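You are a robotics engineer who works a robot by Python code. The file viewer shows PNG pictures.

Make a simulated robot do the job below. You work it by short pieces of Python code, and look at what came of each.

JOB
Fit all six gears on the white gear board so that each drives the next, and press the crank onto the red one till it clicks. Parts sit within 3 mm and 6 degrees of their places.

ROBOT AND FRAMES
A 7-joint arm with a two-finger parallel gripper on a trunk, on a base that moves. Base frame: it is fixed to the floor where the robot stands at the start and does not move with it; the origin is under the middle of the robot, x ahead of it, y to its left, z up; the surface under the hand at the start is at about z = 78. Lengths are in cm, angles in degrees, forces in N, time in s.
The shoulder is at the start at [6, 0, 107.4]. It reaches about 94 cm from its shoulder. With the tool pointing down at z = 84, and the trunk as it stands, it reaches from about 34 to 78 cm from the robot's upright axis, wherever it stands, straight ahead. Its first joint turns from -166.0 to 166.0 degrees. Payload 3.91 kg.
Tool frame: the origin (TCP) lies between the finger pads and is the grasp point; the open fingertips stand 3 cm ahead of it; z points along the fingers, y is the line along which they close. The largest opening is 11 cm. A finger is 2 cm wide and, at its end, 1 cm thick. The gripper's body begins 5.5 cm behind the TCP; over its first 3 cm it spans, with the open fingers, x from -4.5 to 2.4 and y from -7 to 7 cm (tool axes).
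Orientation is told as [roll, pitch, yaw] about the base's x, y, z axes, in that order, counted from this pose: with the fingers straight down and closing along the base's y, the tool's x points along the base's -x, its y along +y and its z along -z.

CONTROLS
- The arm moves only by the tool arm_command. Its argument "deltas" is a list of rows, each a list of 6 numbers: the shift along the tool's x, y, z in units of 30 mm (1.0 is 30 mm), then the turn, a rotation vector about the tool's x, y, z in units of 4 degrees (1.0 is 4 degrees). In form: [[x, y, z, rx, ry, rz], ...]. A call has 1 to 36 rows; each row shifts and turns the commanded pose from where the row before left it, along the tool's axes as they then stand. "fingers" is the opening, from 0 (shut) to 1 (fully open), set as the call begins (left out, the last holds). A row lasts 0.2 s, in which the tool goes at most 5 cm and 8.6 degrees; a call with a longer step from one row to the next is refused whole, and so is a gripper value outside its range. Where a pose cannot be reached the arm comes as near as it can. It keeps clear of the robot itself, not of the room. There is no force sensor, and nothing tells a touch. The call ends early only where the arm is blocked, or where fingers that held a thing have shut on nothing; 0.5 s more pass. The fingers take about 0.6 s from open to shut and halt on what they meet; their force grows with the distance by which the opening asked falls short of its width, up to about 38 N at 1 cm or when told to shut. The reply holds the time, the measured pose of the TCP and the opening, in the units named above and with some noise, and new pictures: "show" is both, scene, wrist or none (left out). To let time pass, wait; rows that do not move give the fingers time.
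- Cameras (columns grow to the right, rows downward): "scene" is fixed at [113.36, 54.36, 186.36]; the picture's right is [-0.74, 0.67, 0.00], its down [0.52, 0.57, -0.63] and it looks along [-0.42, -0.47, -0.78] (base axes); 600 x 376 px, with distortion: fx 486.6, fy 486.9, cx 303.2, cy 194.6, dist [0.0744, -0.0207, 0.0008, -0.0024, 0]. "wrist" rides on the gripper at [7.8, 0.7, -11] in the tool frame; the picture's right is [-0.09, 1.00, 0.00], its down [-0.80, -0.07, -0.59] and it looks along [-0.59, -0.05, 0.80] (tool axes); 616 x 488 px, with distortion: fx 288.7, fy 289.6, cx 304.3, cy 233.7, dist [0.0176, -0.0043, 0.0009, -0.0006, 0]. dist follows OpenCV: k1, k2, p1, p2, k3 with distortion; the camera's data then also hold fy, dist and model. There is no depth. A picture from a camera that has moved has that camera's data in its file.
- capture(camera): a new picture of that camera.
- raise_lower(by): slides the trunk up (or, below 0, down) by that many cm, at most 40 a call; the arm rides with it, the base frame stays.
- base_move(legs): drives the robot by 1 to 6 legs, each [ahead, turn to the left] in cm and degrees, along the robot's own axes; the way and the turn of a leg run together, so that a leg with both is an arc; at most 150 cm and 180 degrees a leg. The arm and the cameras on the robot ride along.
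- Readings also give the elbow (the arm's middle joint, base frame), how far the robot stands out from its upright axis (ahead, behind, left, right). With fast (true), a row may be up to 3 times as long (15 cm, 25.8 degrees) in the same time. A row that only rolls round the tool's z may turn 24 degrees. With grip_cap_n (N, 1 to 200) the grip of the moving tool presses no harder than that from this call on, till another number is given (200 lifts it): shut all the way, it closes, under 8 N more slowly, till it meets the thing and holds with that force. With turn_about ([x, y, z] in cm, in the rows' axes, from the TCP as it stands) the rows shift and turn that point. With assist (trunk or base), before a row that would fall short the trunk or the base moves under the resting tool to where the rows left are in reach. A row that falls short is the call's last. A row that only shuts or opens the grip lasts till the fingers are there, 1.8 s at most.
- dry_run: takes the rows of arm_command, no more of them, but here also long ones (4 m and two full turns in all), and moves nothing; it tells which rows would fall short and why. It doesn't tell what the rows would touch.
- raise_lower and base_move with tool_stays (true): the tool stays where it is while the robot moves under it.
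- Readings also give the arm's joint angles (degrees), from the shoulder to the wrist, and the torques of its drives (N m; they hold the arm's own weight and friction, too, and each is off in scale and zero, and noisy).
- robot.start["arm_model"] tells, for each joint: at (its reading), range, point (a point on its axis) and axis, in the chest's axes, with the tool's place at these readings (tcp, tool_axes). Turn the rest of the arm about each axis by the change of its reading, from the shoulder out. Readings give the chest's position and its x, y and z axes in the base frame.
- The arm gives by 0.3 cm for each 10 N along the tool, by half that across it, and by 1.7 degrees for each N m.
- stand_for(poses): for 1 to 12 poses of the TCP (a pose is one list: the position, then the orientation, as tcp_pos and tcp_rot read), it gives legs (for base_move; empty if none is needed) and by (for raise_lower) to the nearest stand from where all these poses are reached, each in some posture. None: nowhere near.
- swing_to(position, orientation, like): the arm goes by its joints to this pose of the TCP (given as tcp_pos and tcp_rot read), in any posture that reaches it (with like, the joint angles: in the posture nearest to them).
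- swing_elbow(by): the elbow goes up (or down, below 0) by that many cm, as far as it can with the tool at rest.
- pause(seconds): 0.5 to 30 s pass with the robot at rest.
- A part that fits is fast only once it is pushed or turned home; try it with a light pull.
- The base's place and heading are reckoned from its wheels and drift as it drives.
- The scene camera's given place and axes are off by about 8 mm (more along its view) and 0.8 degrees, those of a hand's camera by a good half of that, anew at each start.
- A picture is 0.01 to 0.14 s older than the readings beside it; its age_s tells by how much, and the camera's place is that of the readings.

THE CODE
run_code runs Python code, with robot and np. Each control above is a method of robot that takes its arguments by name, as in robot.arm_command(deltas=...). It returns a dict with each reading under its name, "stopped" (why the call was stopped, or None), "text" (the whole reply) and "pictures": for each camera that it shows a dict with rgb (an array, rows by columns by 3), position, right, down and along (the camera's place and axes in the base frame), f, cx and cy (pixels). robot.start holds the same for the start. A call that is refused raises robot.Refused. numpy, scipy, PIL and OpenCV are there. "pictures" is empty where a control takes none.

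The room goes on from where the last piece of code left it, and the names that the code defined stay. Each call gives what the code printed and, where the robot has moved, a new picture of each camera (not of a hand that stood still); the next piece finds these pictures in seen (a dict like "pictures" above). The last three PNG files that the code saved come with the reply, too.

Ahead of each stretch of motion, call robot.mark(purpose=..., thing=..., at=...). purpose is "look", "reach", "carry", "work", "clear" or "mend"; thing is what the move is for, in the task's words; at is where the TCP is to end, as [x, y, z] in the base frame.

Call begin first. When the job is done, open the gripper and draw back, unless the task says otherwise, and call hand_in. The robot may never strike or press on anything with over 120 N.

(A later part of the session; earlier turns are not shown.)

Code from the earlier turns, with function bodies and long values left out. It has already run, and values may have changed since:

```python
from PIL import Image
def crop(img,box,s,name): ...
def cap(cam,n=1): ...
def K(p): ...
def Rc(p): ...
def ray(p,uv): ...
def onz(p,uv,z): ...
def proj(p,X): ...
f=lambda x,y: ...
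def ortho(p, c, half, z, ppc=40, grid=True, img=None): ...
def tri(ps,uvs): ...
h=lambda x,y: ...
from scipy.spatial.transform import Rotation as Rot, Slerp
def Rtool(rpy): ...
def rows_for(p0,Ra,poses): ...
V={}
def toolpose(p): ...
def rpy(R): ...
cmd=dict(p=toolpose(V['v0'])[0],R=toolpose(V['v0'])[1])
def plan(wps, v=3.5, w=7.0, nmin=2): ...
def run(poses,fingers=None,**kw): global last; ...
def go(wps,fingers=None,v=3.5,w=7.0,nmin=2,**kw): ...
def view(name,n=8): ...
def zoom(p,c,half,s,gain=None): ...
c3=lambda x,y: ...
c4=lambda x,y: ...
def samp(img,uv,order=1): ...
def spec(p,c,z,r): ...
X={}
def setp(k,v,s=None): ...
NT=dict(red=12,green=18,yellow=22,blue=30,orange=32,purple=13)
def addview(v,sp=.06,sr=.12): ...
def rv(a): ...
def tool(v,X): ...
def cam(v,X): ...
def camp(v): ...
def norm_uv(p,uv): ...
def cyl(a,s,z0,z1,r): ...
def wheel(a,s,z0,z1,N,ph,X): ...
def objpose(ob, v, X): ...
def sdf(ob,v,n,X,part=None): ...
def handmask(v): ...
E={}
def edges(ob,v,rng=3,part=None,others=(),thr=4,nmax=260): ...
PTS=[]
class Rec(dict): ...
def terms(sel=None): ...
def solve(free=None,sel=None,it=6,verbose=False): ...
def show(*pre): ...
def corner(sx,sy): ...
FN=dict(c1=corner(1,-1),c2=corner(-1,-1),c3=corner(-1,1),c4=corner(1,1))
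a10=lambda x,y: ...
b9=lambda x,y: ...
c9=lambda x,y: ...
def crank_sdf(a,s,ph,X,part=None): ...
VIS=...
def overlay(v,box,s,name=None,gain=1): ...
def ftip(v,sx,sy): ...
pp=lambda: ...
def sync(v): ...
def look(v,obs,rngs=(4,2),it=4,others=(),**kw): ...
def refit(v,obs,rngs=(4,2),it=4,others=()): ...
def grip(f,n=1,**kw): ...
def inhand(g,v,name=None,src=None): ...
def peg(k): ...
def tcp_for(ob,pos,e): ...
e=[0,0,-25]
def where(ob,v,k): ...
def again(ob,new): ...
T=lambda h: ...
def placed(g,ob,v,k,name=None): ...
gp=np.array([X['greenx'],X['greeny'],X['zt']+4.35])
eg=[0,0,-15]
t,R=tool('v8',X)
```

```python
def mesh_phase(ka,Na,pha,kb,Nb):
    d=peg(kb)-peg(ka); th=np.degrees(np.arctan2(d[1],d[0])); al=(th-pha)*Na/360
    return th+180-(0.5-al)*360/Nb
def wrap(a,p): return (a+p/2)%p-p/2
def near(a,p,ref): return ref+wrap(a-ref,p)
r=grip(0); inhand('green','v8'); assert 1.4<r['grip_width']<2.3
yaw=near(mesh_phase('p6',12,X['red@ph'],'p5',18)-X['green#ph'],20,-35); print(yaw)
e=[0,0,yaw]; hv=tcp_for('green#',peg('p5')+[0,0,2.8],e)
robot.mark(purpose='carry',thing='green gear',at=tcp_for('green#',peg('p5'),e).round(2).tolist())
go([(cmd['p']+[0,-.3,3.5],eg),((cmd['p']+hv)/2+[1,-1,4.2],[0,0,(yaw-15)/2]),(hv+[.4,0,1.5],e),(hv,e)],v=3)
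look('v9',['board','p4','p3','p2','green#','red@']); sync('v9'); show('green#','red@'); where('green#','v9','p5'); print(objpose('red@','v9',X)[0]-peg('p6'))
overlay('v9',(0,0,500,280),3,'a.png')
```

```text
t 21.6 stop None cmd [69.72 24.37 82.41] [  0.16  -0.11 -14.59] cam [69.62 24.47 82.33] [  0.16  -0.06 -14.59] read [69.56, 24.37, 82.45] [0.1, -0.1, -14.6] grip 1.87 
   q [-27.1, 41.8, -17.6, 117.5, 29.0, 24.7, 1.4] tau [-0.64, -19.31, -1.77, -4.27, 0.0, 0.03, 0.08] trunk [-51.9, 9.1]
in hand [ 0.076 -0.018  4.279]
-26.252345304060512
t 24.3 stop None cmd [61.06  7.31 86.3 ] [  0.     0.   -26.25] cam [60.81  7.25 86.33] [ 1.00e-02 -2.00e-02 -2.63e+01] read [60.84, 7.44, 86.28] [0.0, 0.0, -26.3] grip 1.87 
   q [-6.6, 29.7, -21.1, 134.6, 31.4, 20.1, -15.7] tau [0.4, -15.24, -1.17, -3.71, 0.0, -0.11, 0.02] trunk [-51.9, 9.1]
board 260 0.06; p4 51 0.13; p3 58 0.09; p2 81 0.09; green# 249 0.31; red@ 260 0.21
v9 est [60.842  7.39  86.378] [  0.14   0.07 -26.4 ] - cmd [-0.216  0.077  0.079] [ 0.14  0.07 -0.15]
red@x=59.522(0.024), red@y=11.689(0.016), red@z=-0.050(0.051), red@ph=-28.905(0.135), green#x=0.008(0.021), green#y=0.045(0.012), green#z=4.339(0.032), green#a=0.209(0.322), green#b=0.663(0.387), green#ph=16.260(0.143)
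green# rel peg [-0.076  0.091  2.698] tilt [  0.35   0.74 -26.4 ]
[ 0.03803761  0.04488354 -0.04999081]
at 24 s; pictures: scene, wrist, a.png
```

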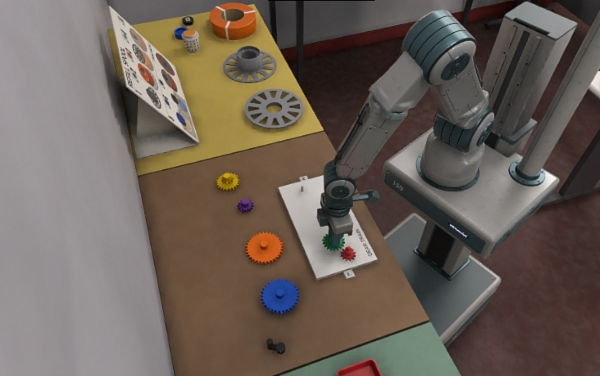

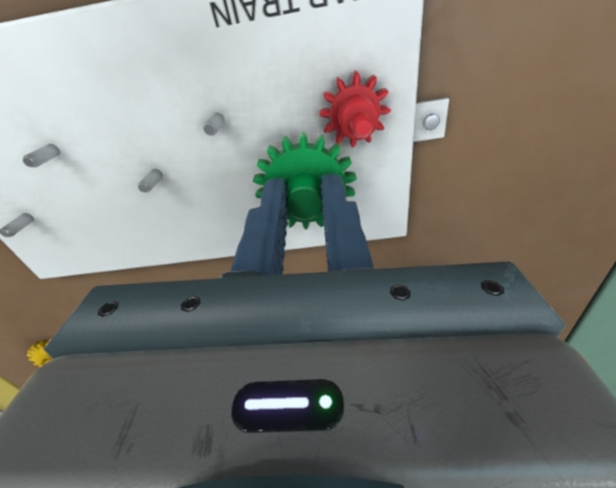

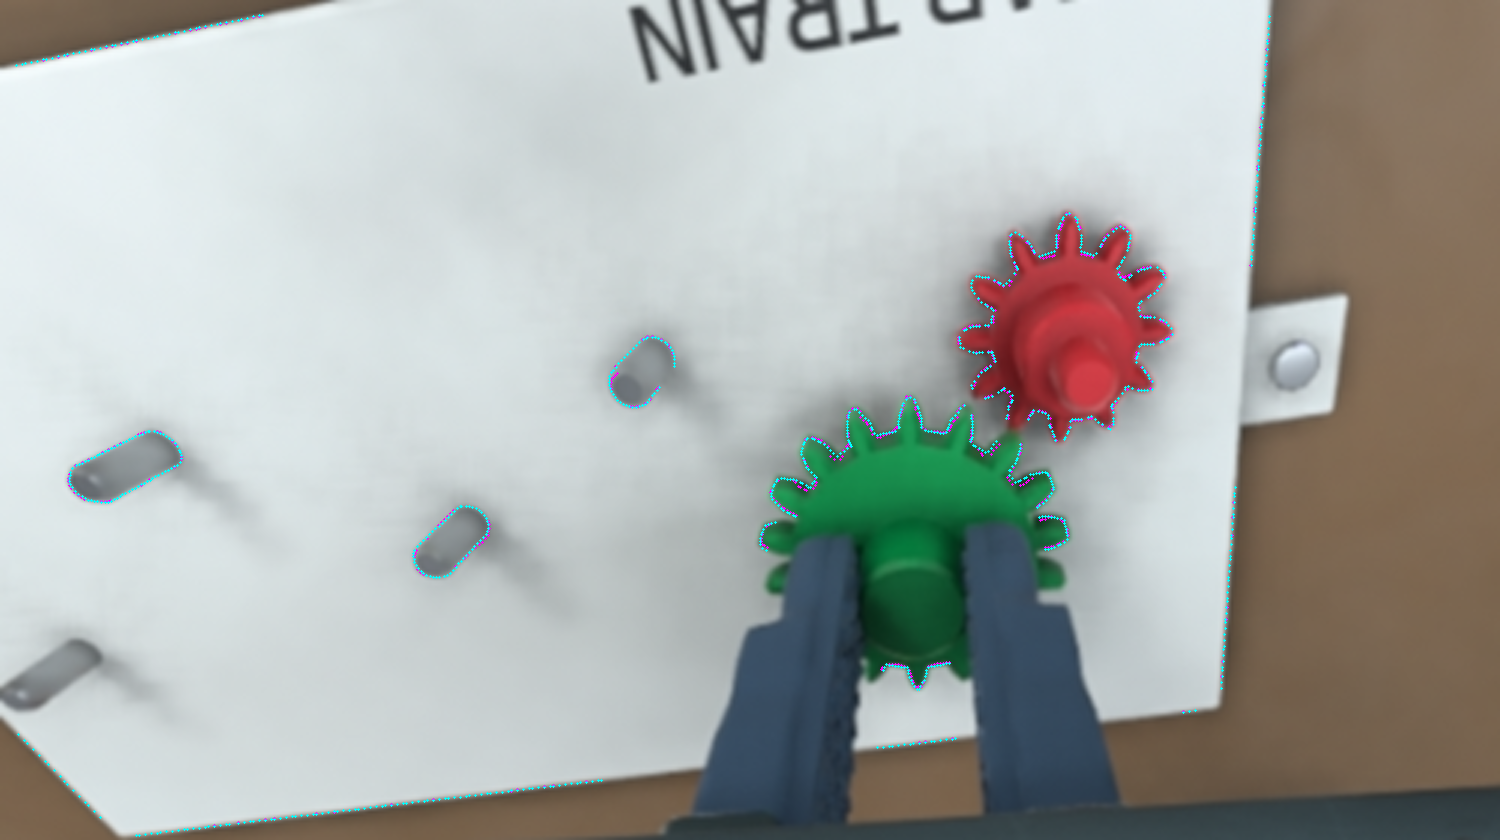

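```python
refit('v9',['board','p4','p3','p2','p1','green#','red@']); sync('v9')
def insert(g,k,e,obs,va,vb,h1=1.45):
    ob=g+'#'
    run([(tcp_for(ob,peg(k)+[0,0,h],e),Rtool(e)) for h in (2.45,2.2,1.85,h1)])
    again(ob,g+'1#'); look(va,obs+[g+'1#']); sync(va); show(g+'1#'); where(g+'1#',va,k)
    h=(objpose(g+'1#',va,X)[0]-peg(k))[2]
    if h>h1+.27: print('HELD UP'); return False
    run([(tcp_for(g+'1#',peg(k)+[0,0,h],e),Rtool(e)) for h in (1.0,0.65,0.25,0.0)])
    again(g+'1#',g+'2#'); look(vb,obs+[g+'2#']); sync(vb); show(g+'2#'); where(g+'2#',vb,k)
    return True
yaw=near(mesh_phase('p6',12,X['red@ph'],'p5',18)-X['green#ph'],20,yaw); print(yaw); e=[0,0,yaw]
insert('green','p5',e,['board','p4','p3','p2','red@'],'v10','v11')
overlay(list(V)[-1],(150,50,450,280),4,'a.png')
```

```text
board 260 0.06; p4 51 0.13; p3 58 0.09; p2 82 0.09; green# 253 0.33; red@ 260 0.24; p1 62 0.11
v9 est [60.832  7.388 86.37 ] [  0.15   0.05 -26.39] - cmd [-0.01  -0.003 -0.007] [ 0.01 -0.02  0.01]
-25.934622612617503
t 25.8 stop None cmd [60.91  7.31 85.13] [  0.     0.   -25.93] cam [61.01  7.17 85.06] [ -0.12   0.12 -25.99] read [60.82, 7.26, 85.07] [-0.2, 0.0, -26.1] grip 1.87 
   q [-4.8, 31.8, -19.1, 134.1, 32.6, 18.3, -17.1] tau [-0.19, -16.18, -1.24, -3.14, 0.0, -0.11, 0.04] trunk [-51.9, 9.1]
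board 260 0.07; p4 59 0.15; p3 64 0.09; p2 86 0.11; red@ 260 0.20; green1# 240 0.32
v10 est [60.947  7.312 85.075] [ -0.29   0.07 -25.84] - cmd [ 0.042  0.003 -0.056] [-0.29  0.07  0.09]
green1#x=0.008(0.022), green1#y=0.049(0.012), green1#z=4.348(0.045), green1#a=1.099(0.475), green1#b=0.846(0.441), green1#ph=16.360(0.154)
green1# rel peg [3.600e-02 1.000e-03 1.359e+00] tilt [  0.81   0.92 -25.84]
t 26.8 stop None cmd [60.9   7.29 83.72] [  0.     0.   -25.93] cam [60.95  7.18 83.63] [-1.500e-01  1.000e-02 -2.584e+01] read [60.88, 7.35, 83.79] [-0.2, 0.0, -25.9] grip 1.87 
   q [-2.6, 33.7, -16.6, 134.0, 34.0, 16.1, -18.5] tau [0.14, -16.29, -1.01, -3.1, 0.03, -0.03, 0.04] trunk [-51.9, 9.1]
board 221 0.07; p4 67 0.10; p3 70 0.10; p2 51 0.07; red@ 260 0.21; green2# 208 0.38
v11 est [60.946  7.304 83.794] [-9.000e-02  2.000e-02 -2.599e+01] - cmd [0.049 0.01  0.077] [-0.09  0.02 -0.06]
green2#x=-0.013(0.025), green2#y=0.049(0.012), green2#z=4.373(0.047), green2#a=0.624(0.522), green2#b=0.609(0.488), green2#ph=16.545(0.177)
green2# rel peg [ 0.061 -0.003  0.079] tilt [  0.54   0.63 -25.99]
at 27 s; pictures: scene, wrist, a.png
```

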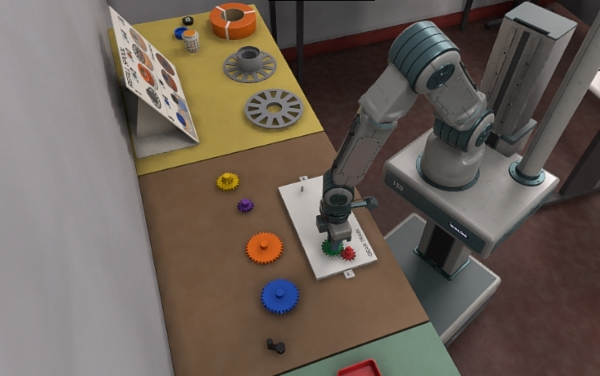

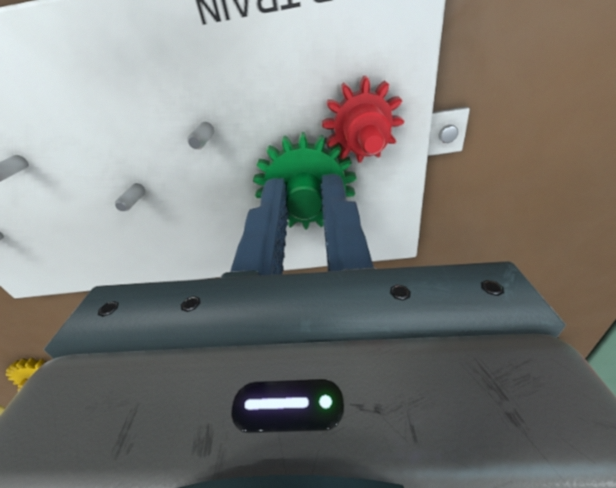

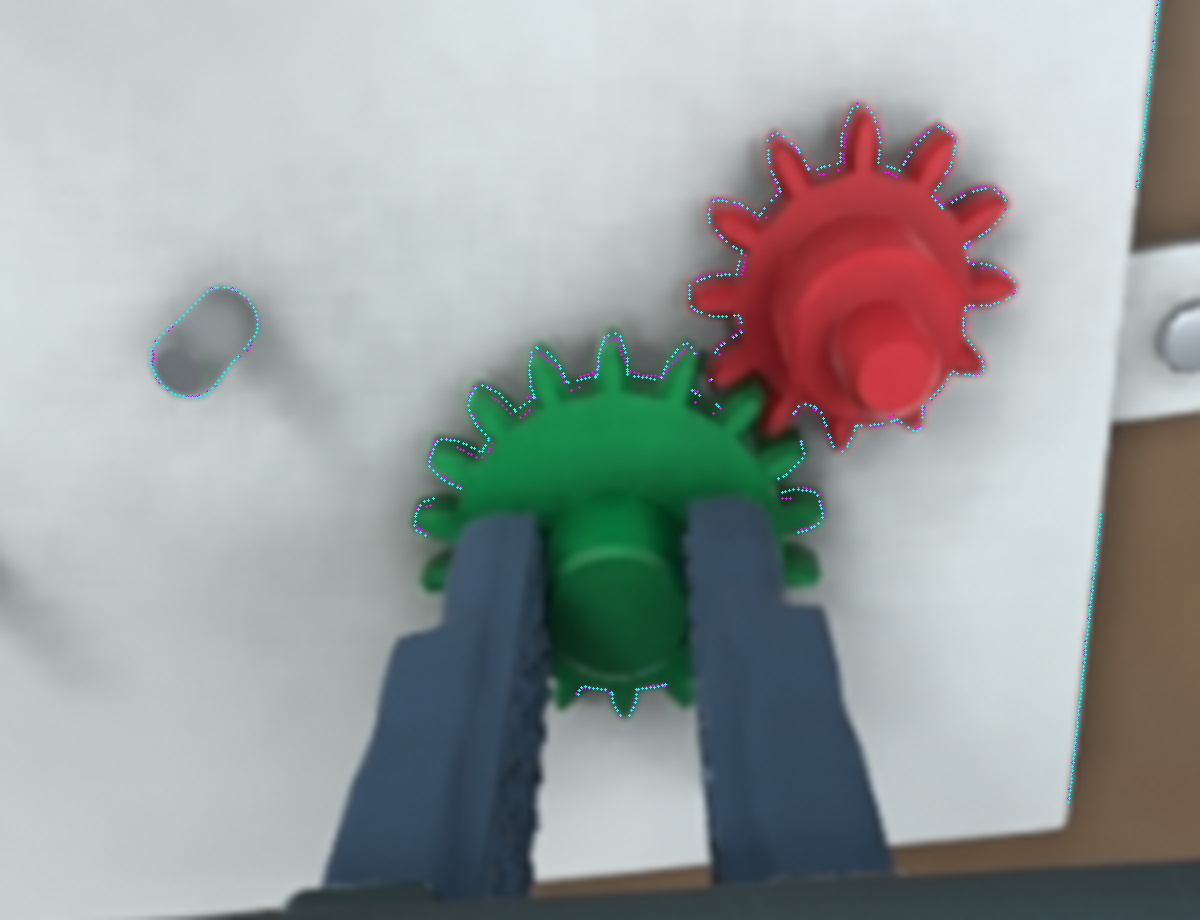

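```python
placed('green','green2#','v11','p5')
for v in ('v5','v10','v11'): print(edges('yellow',v,3))
solve(it=3); show('yellow')
robot.mark(purpose='clear',thing='green gear',at=(cmd['p']+[0,0,4]).round(2).tolist())
grip(0.33)
gp=np.array([X['yellowx'],X['yellowy'],X['zt']+5.3]); eg=[0,0,-40]
robot.mark(purpose='reach',thing='yellow gear',at=gp.round(2).tolist())
go([(cmd['p']+[0,0,3.2],e),((cmd['p']+gp)/2+[0,0,6],[0,0,-33]),(gp+[0,0,3],eg)])
look('v12',['yellow','purple'],rngs=(5,3,2)); sync('v12'); show('yellow','purple','hk')
overlay('v12',(200,50,560,280),4,'a.png')
```

```text
0
0
0
yellowx=66.820(0.065), yellowy=-30.324(0.066), yellowph=8.197(0.671)
t 27.5 stop None cmd [60.95  7.3  83.79] [-9.000e-02  2.000e-02 -2.599e+01] cam [60.97  7.23 83.58] [  0.22  -0.13 -25.93] read [60.86, 7.32, 83.78] [0.3, -0.2, -26.0] grip 3.64 
   q [-1.5, 33.5, -15.7, 134.2, 34.4, 15.7, -19.3] tau [-0.62, -16.46, -1.06, -3.14, -0.01, 0.02, 0.07] trunk [-51.9, 9.1]
t 31.3 stop None cmd [ 66.82 -30.32  86.55] [  0.   0. -40.] cam [ 66.85 -30.45  86.37] [  0.41   0.25 -39.94] read [66.73, -30.48, 86.43] [0.5, 0.2, -39.8] grip 3.64 
   q [32.1, 55.2, -26.4, 80.0, 28.3, 51.6, -26.9] tau [0.19, -24.85, -3.53, -5.96, -0.03, -0.02, 0.06] trunk [-51.9, 9.1]
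yellow 149 0.56; purple 164 0.46
v12 est [ 66.742 -30.356  86.291] [  0.37   0.23 -39.7 ] - cmd [-0.078 -0.032 -0.255] [0.37 0.23 0.3 ]
hk=2.494(0.014), hk2=3.339(0.051), purplex=68.652(0.031), purpley=-19.606(0.027), purpleph=0.273(0.174), yellowx=66.779(0.038), yellowy=-30.346(0.032), yellowph=8.436(0.172)
at 31 s; pictures: scene, wrist, a.png
```

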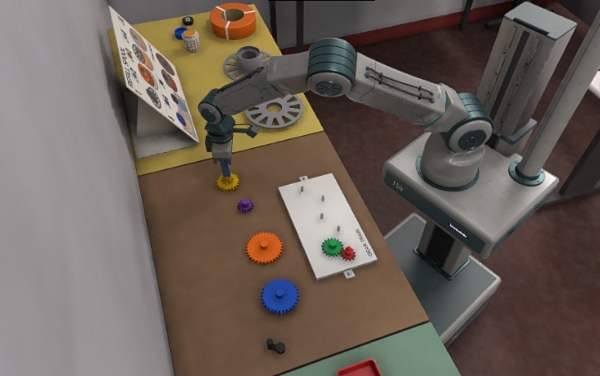

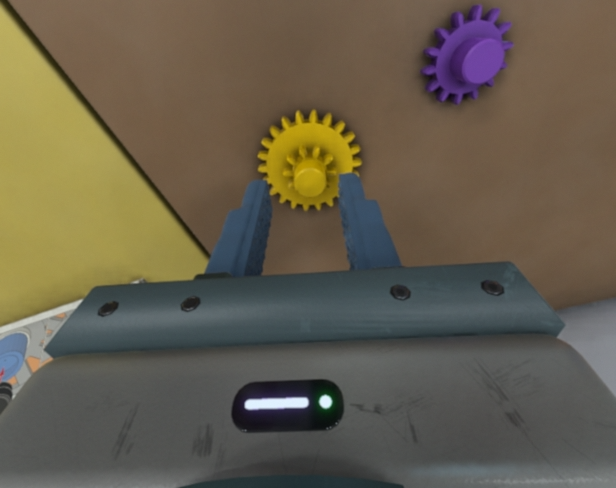

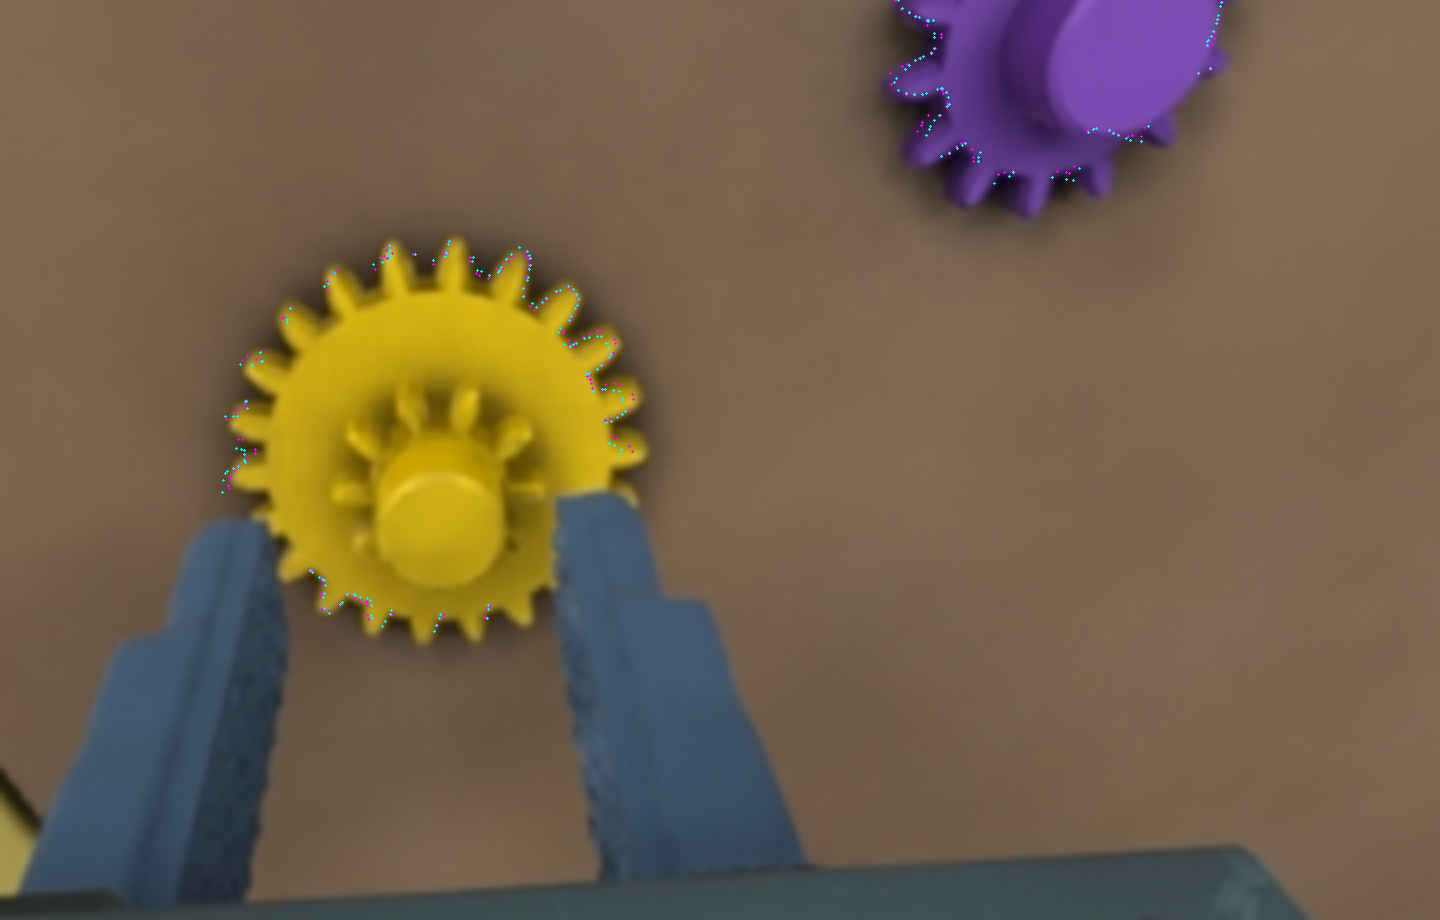

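```python
def dropview(v):
    for k in [k for k in E if k[1]==v]: E.pop(k)
    for i in range(6): X[v+'_%d'%i]=0
dropview('v12')
PTS.append(('v12','yellow',FN['yellow'],((440+.5)/4-.5+200,(531+.5)/4-.5+50),.5))
PTS.append(('v12','purple',FN['purple'],(483,60),1))
solve(it=5); show('yellow','purple','v12','hk')
for rng in (4,3,2):
    for ob in ['yellow','purple']: edges(ob,'v12',rng)
    for v in ('s0','v0','v2'):
        for ob in ['yellow','purple']:
            if ob in VIS[v]: edges(ob,v,2)
    solve(it=5)
print('; '.join('%s/%s %d %.2f'%(nm[0],nm[1],len(fn(X)),np.median(np.abs(fn(X)))) for nm,fn,_,_ in terms(lambda ob,vv:ob in('yellow','purple'))))
show('yellow','purple','h','zt','th','up')
for v in V:
    if v[0]=='v': print(v,np.round([X[v+'_%d'%i] for i in range(6)],2))
overlay('v12',(200,0,560,280),4,'a.png'); overlay('s0',(200,160,390,360),6,'b.png')
```

```text
hk=2.492(0.015), hk2=3.369(0.048), purplex=68.722(0.033), purpley=-19.658(0.033), purpleph=0.492(0.388), yellowx=67.130(0.049), yellowy=-30.297(0.050), yellowph=8.893(0.711), v12_0=-0.114(0.044), v12_1=0.072(0.040), v12_2=-0.017(0.053), v12_3=0.024(0.117), v12_4=0.044(0.119), v12_5=0.069(0.116)
purple/v0 86 0.42; purple/v2 85 0.47; yellow/s0 80 0.46; purple/s0 54 0.45; yellow/v12 63 0.78; purple/v12 223 0.63; yellow/s0 2 0.23; purple/s0 2 0.27; yellow/v12 2 0.44; purple/v12 2 1.01
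he0=-0.038(0.017), he1=0.138(0.012), he2=-0.282(0.034), he3=0.378(0.029), he4=-0.228(0.042), he5=0.008(0.046), zt=78.209(0.036), hb=1.096(0.022), hp=2.039(0.010), th=0.911(0.008), hk=2.492(0.014), up=1.161(0.021), hk2=3.312(0.044), hs=3.574(0.038), purplex=68.708(0.031), purpley=-19.684(0.028), purpleph=-0.552(0.188), yellowx=67.201(0.039), yellowy=-30.327(0.038), yellowph=3.776(0.367)
v0 [-0.03  0.04 -0.04  0.13  0.08 -0.09]
v1 [ 0.12  0.01 -0.02  0.17  0.    0.34]
v2 [ 0.06  0.05 -0.02 -0.01  0.   -0.03]
v3 [ 0.03  0.06 -0.04  0.13  0.1   0.01]
v4 [ 0.06  0.08  0.04  0.03  0.06 -0.01]
v5 [-0.06 -0.11  0.04  0.09 -0.19 -0.06]
v6 [ 0.01  0.02  0.13 -0.1  -0.   -0.07]
v7 [ 0.1  -0.04  0.07 -0.06  0.03 -0.09]
v8 [ 0.01 -0.04  0.05 -0.01 -0.06 -0.02]
v9 [ 0.01  0.    0.03  0.13  0.   -0.11]
v10 [ 0.03  0.07 -0.02 -0.16  0.1   0.2 ]
v11 [ 0.03  0.02  0.06  0.06 -0.   -0.14]
v12 [-0.1   0.09 -0.09 -0.05  0.04  0.05]
at 31 s; pictures: a.png, b.png
```

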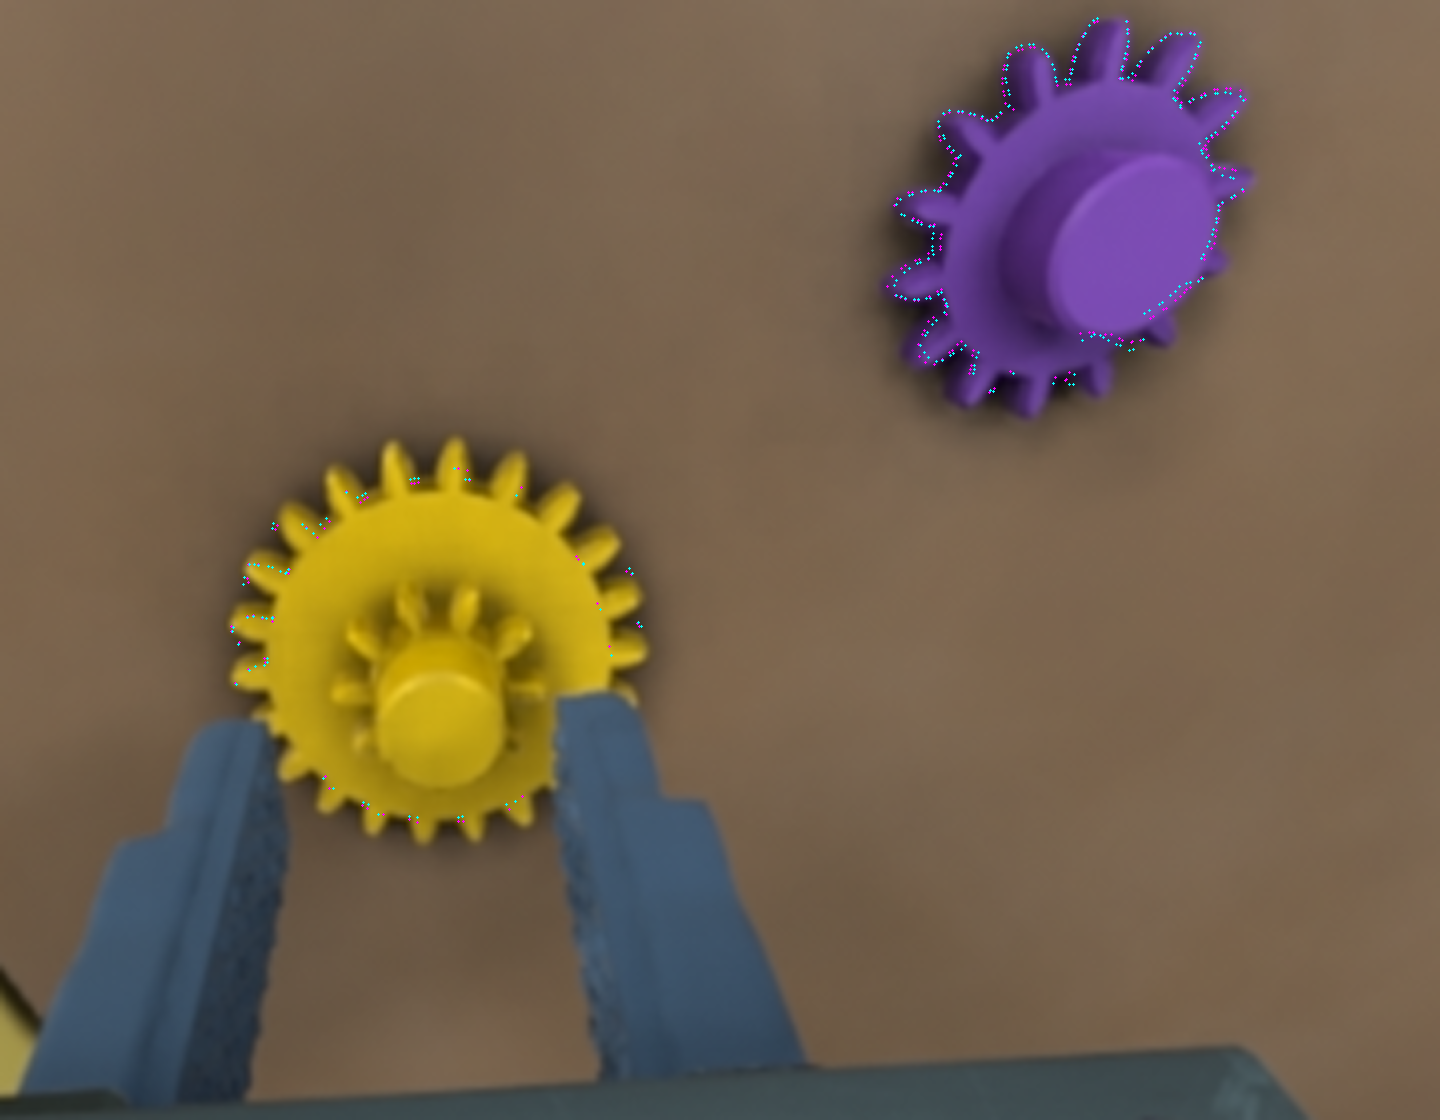

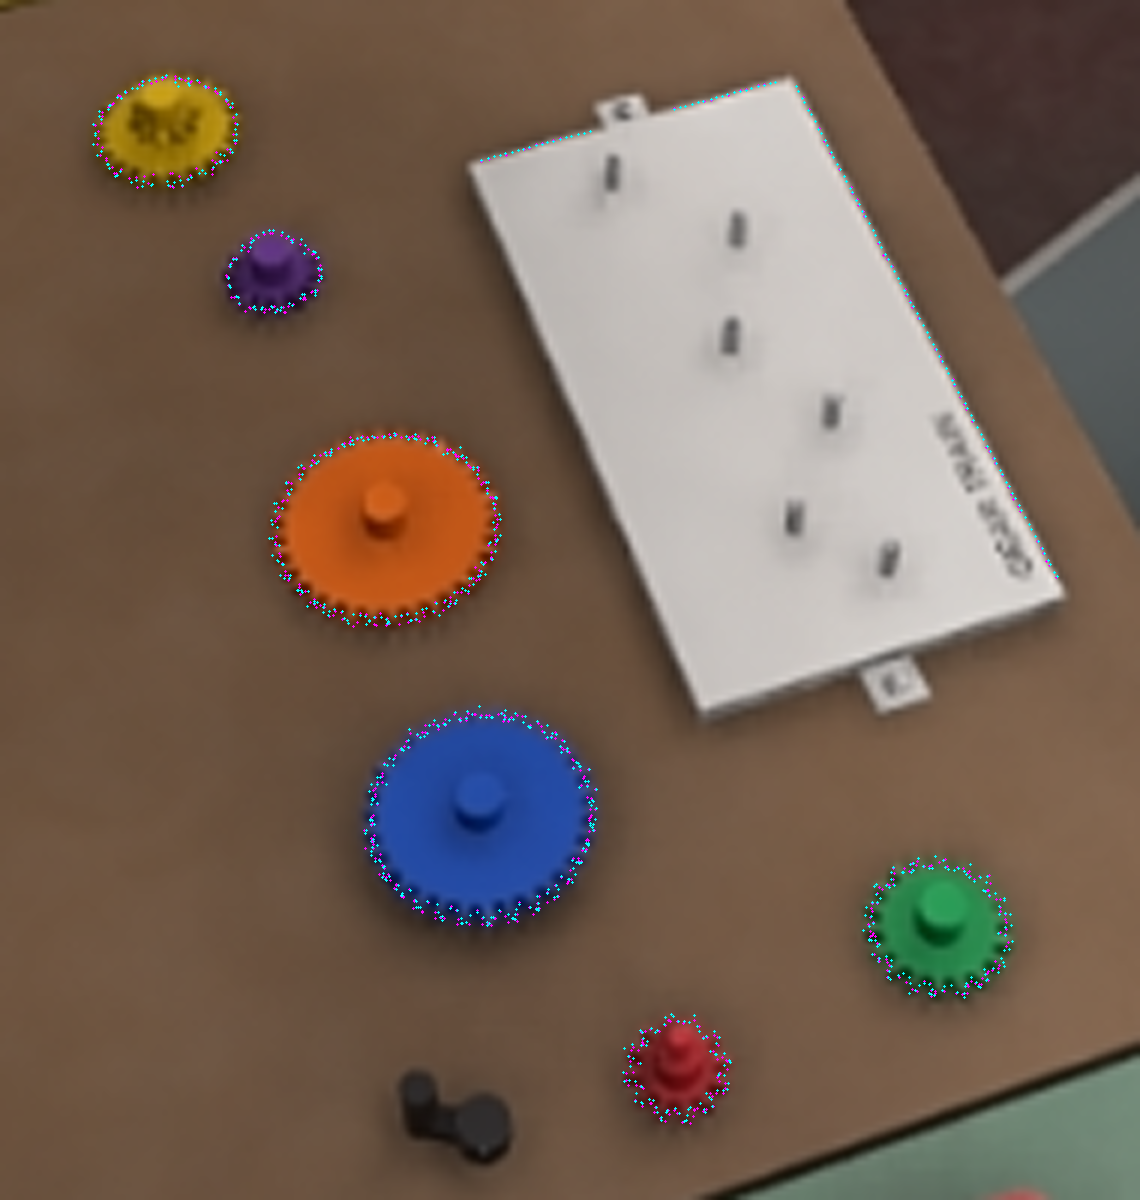

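```python
p=camp('v12')
Image.fromarray(np.hstack([ortho(p,(X['yellowx'],X['yellowy']),4,X['zt']+.9,90),ortho(p,(X['yellowx'],X['yellowy']),4,X['zt']+2.0,90)])).save('a.png')
CW=dict(red=(.8,-1.1,0),green=(-1,1.1,-.1),blue=(-.5,-.3,1),yellow=(.1,.7,-1),orange=(.6,0,-.8),purple=(.2,-1.2,1))
def scan(g,v,c,z,r,rg=.4):
    p=camp(v); best={}
    for dx in np.arange(-rg,rg+.01,.05):
        for dy in np.arange(-rg,rg+.01,.05):
            F=spec(p,(c[0]+dx,c[1]+dy),z,r)@np.array(CW[g])
            for n in range(8,40):
                if abs(F[n])>best.get(n,(0,))[0]: best[n]=(abs(F[n]),c[0]+dx,c[1]+dy,-np.degrees(np.angle(F[n]))/n)
    for n in sorted(best,key=lambda n:-best[n][0])[:3]: print(g,n,np.round(best[n],2))
    return best
by=scan('yellow','v12',(X['yellowx'],X['yellowy']),X['zt']+.7,3.25); bp=scan('purple','v12',(X['purplex'],X['purpley']),X['zt']+.7,2.1)
```

```text
yellow 22 [ 18.87  67.15 -30.33  -0.07]
yellow 23 [ 13.66  67.4  -30.28  -7.13]
yellow 21 [ 13.48  66.95 -30.33   8.23]
purple 14 [ 23.39  68.86 -19.78  10.69]
purple 13 [ 15.73  68.61 -19.88  -4.01]
purple 15 [ 14.66  69.01 -19.93  -5.72]
at 31 s; pictures: a.png
```

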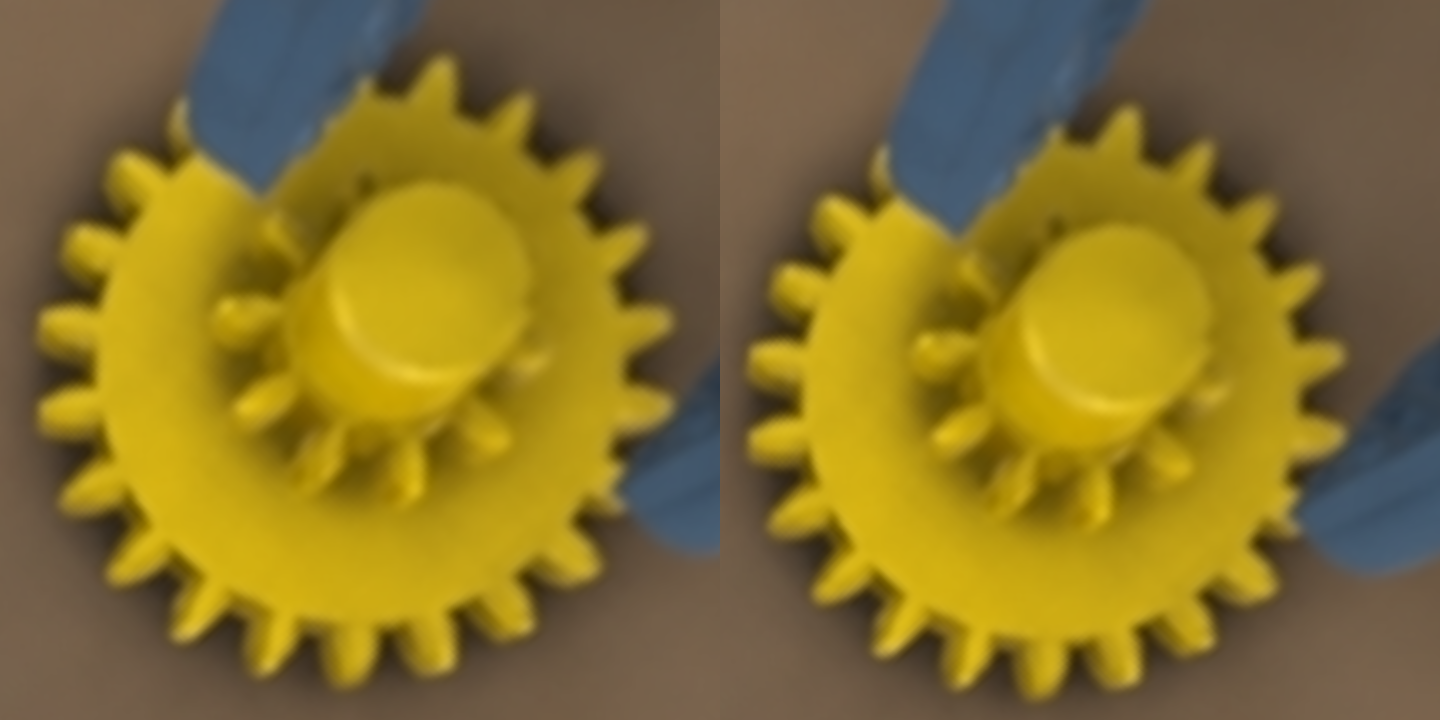

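```python
NT['purple']=14
for g,b in (('yellow',by[22]),('purple',bp[14])):
    setp(g+'x',b[1],3); setp(g+'y',b[2],3); setp(g+'ph',b[3],30)
    for k in [k for k in E if k[0]==g]: E.pop(k)
for rng in (3,2,2):
    for ob in ['yellow','purple']:
        edges(ob,'v12',rng)
        if rng==2:
            for v in ('s0','v0','v2'):
                if ob in VIS[v]: edges(ob,v,2)
    solve(it=5)
print('; '.join('%s/%s %d %.2f'%(nm[0],nm[1],len(fn(X)),np.median(np.abs(fn(X)))) for nm,fn,_,_ in terms(lambda ob,vv:ob in('yellow','purple'))))
show('yellow','purple','h','zt','th','up'); sync('v12')
def pinphase(ob,v,z=1.85,r=1.5):
    p=camp(v); c,_=objpose(ob,v,X); d=p['position']-c; a=np.arctan2(d[1],d[0])+np.radians(np.arange(-90,90))
    s=samp(p['f32'],proj(p,c+np.c_[r*np.cos(a),r*np.sin(a),np.full(len(a),z)]))[:,:2].mean(1); s=(s-s.mean())*np.hanning(len(a))
    F=(s*np.exp(10j*a)).sum(); return np.degrees(np.angle(F))/10,abs(F)/90
print(pinphase('yellow','v12'))
overlay('v12',(200,0,560,280),4,'a.png')
res=np.median(np.abs(terms(lambda ob,vv:ob=='yellow' and vv=='v12')[0][1](X))); assert res<.4 and len(E[('yellow','v12',None)]['uv'])>200
gp=np.array([X['yellowx'],X['yellowy'],X['zt']+5.3])
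robot.mark(purpose='reach',thing='yellow gear',at=gp.round(2).tolist())
go([(gp+[0,0,1.8],eg),(gp,eg)],v=1.5)
look('v13',['yellow','purple']); sync('v13'); t,R=tool('v13',X); print(R.T@(objpose('yellow','v13',X)[0]-t),pinphase('yellow','v13'))
overlay('v13',(200,0,616,280),3,'b.png')
```

```text
yellow/v12 260 0.23; purple/v12 256 0.26; yellow/s0 81 0.53; purple/s0 56 0.36; purple/v0 95 0.29; purple/v2 87 0.24; yellow/s0 2 0.08; purple/s0 2 0.34; yellow/v12 2 0.67; purple/v12 2 1.16
he0=-0.034(0.015), he1=0.130(0.011), he2=-0.283(0.034), he3=0.370(0.026), he4=-0.220(0.038), he5=-0.052(0.039), zt=78.221(0.035), hb=1.082(0.022), hp=2.039(0.010), th=0.908(0.007), hk=2.489(0.014), up=1.150(0.021), hk2=3.291(0.045), hs=3.568(0.038), purplex=68.856(0.025), purpley=-19.689(0.024), purpleph=10.669(0.133), yellowx=67.210(0.025), yellowy=-30.301(0.028), yellowph=0.094(0.125)
v12 est [ 66.687 -30.334  86.318] [  0.43   0.33 -39.79] - cmd [-0.055  0.022  0.028] [ 0.06  0.11 -0.09]
(np.float64(10.739712307849768), np.float64(21.469211568662754))
t 32.4 stop None cmd [ 67.21 -30.3   83.52] [  0.   0. -40.] cam [ 67.29 -30.37  83.44] [ -0.1   -0.23 -40.36] read [67.17, -30.47, 83.63] [0.0, -0.2, -40.4] grip 3.64 
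   q [31.5, 58.5, -26.8, 79.4, 30.5, 49.1, -27.2] tau [-0.6, -25.47, -3.4, -6.03, 0.04, -0.09, 0.04] trunk [-51.9, 9.1]
yellow 260 0.33; purple 254 0.29
v13 est [ 67.203 -30.386  83.543] [ -0.13  -0.23 -40.3 ] - cmd [-0.007 -0.085  0.022] [-0.13 -0.23 -0.3 ]
[0.11200001 0.10204768 5.31059038] (np.float64(10.335663135632682), np.float64(17.406133992610645))
at 32 s; pictures: scene, wrist, a.png, b.png
```

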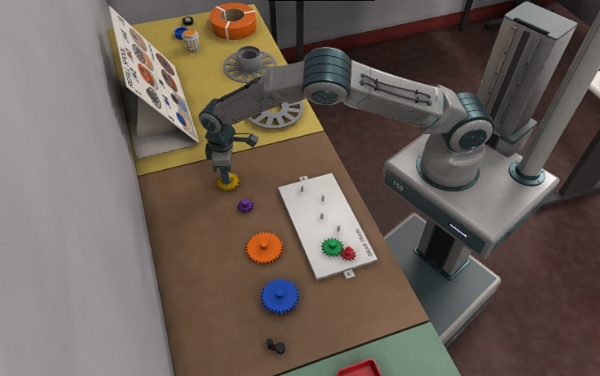

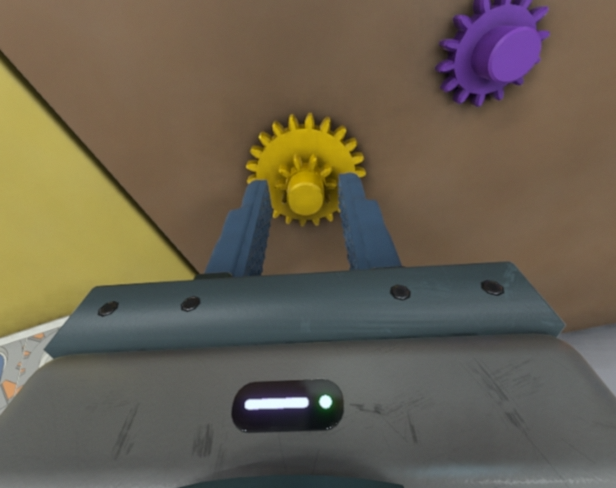

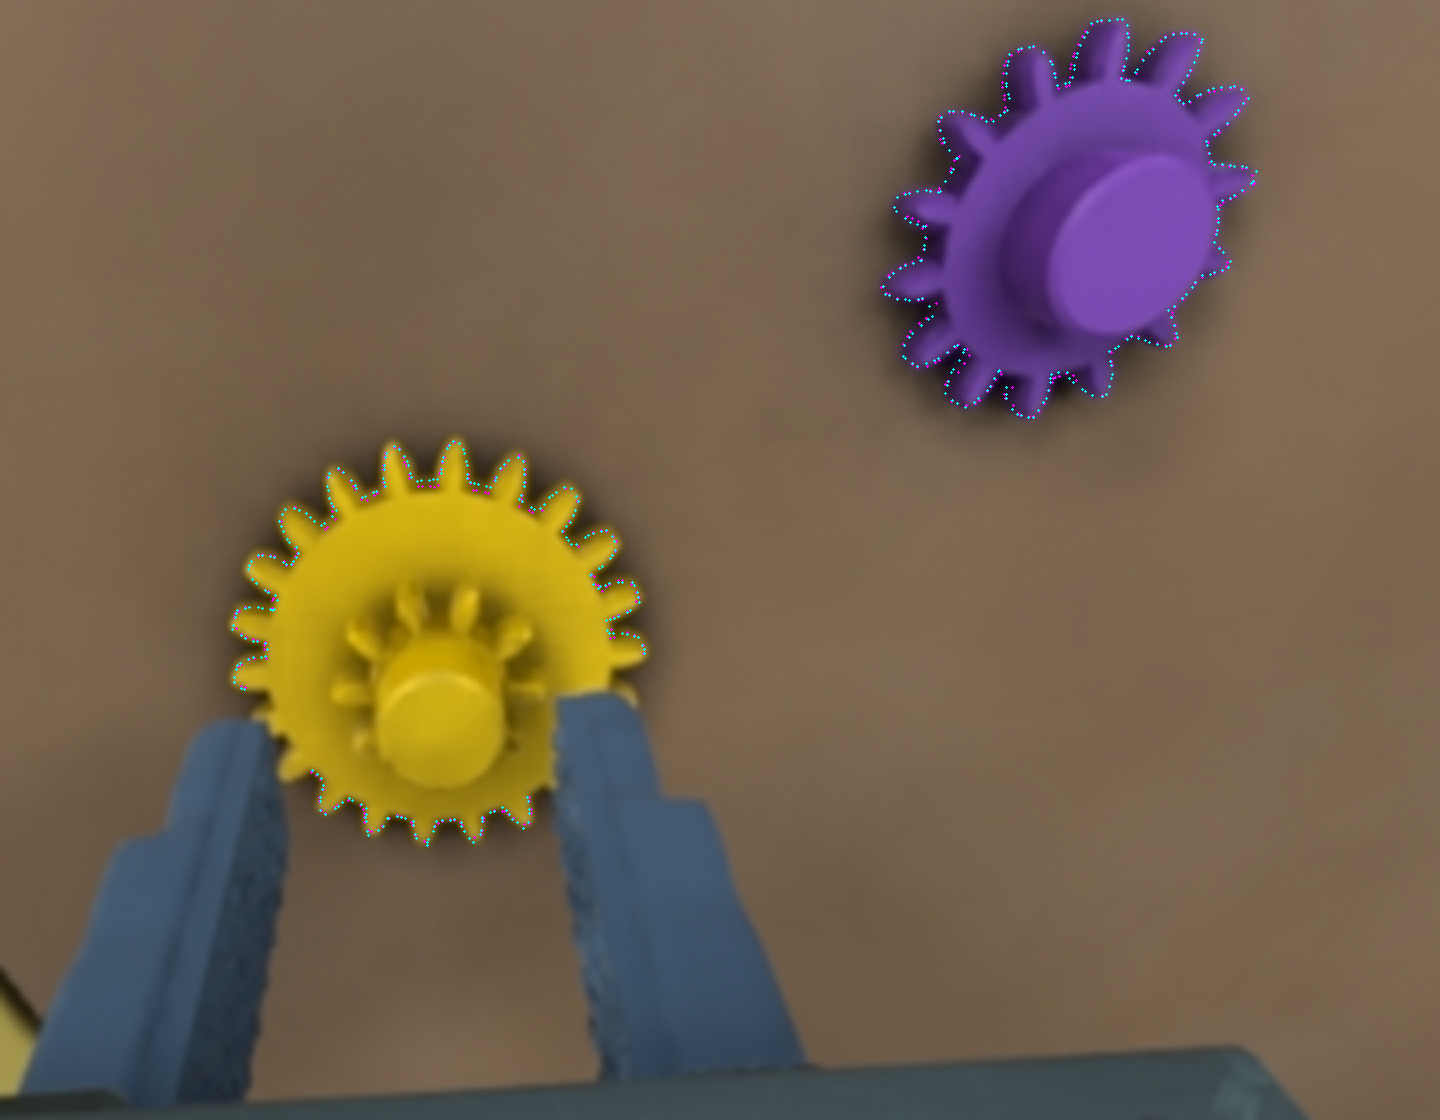

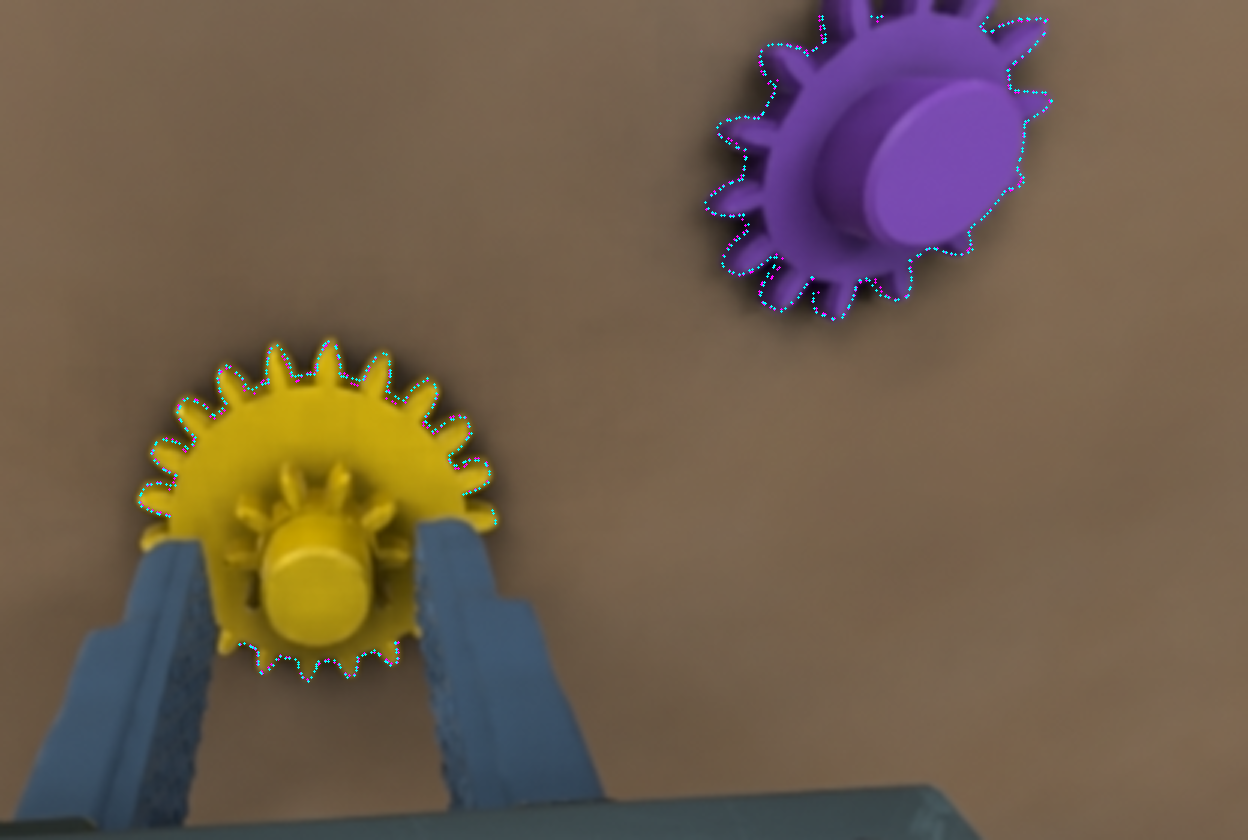

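```python
setp('yellowph2',10.2,3)
r=grip(0); inhand('yellow','v13'); assert 1.4<r['grip_width']<2.3
yaw=near(mesh_phase('p5',18,X['green@ph'],'p4',22)-X['yellow#ph'],360/22,-32); print(yaw)
e=[0,0,yaw]; hv=tcp_for('yellow#',peg('p4')+[0,0,2.8],e)
robot.mark(purpose='carry',thing='yellow gear',at=tcp_for('yellow#',peg('p4'),e).round(2).tolist())
go([(cmd['p']+[0,.3,3.5],eg),((cmd['p']+hv)/2+[0,0,4.2],[0,0,(yaw-40)/2]),(hv+[.3,-1,1.2],e),(hv,e)])
look('v14',['board','p3','p2','p1','yellow#','red@','green@']); sync('v14'); show('yellow#','green@'); where('yellow#','v14','p4'); print(objpose('green@','v14',X)[0]-peg('p5'))
overlay('v14',(0,0,500,280),3,'a.png')
```

```text
t 32.9 stop None cmd [ 67.2  -30.39  83.54] [ -0.13  -0.23 -40.3 ] cam [ 67.31 -30.36  83.45] [ -0.1   -0.26 -40.35] read [67.18, -30.46, 83.64] [0.0, -0.3, -40.4] grip 1.86 
   q [31.5, 58.5, -26.8, 79.4, 30.5, 49.1, -27.2] tau [-0.11, -25.28, -3.48, -5.73, -0.01, -0.08, 0.05] trunk [-51.9, 9.1]
in hand [0.112 0.102 5.311]
-36.60631066379594
t 36.6 stop None cmd [55.77  4.3  87.43] [  0.     0.   -36.61] cam [55.75  4.42 87.29] [ -0.19   0.26 -36.85] read [55.77, 4.49, 87.44] [-0.3, 0.3, -36.8] grip 1.86 
   q [-2.0, 25.3, -23.3, 141.4, 32.5, 18.0, -13.9] tau [-0.04, -12.99, -0.8, -3.54, 0.09, -0.1, 0.03] trunk [-51.9, 9.1]
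board 260 0.05; p2 55 0.11; p1 28 0.08; yellow# 260 0.19; red@ 241 0.18; green@ 177 0.30
v14 est [55.82   4.407 87.41 ] [ -0.2    0.31 -36.89] - cmd [ 0.046  0.105 -0.02 ] [-0.2   0.31 -0.28]
green@x=61.018(0.029), green@y=7.348(0.014), green@z=-0.118(0.048), green@ph=-9.448(0.169), yellow#x=0.104(0.015), yellow#y=0.036(0.011), yellow#z=5.351(0.028), yellow#a=0.173(0.294), yellow#b=0.647(0.325), yellow#ph=40.269(0.116), yellow#ph2=50.503(0.000)
yellow# rel peg [0.054 0.119 2.695] tilt [-3.000e-02  9.600e-01 -3.689e+01]
[ 0.11351165  0.02603326 -0.11794567]
at 37 s; pictures: scene, wrist, a.png
```

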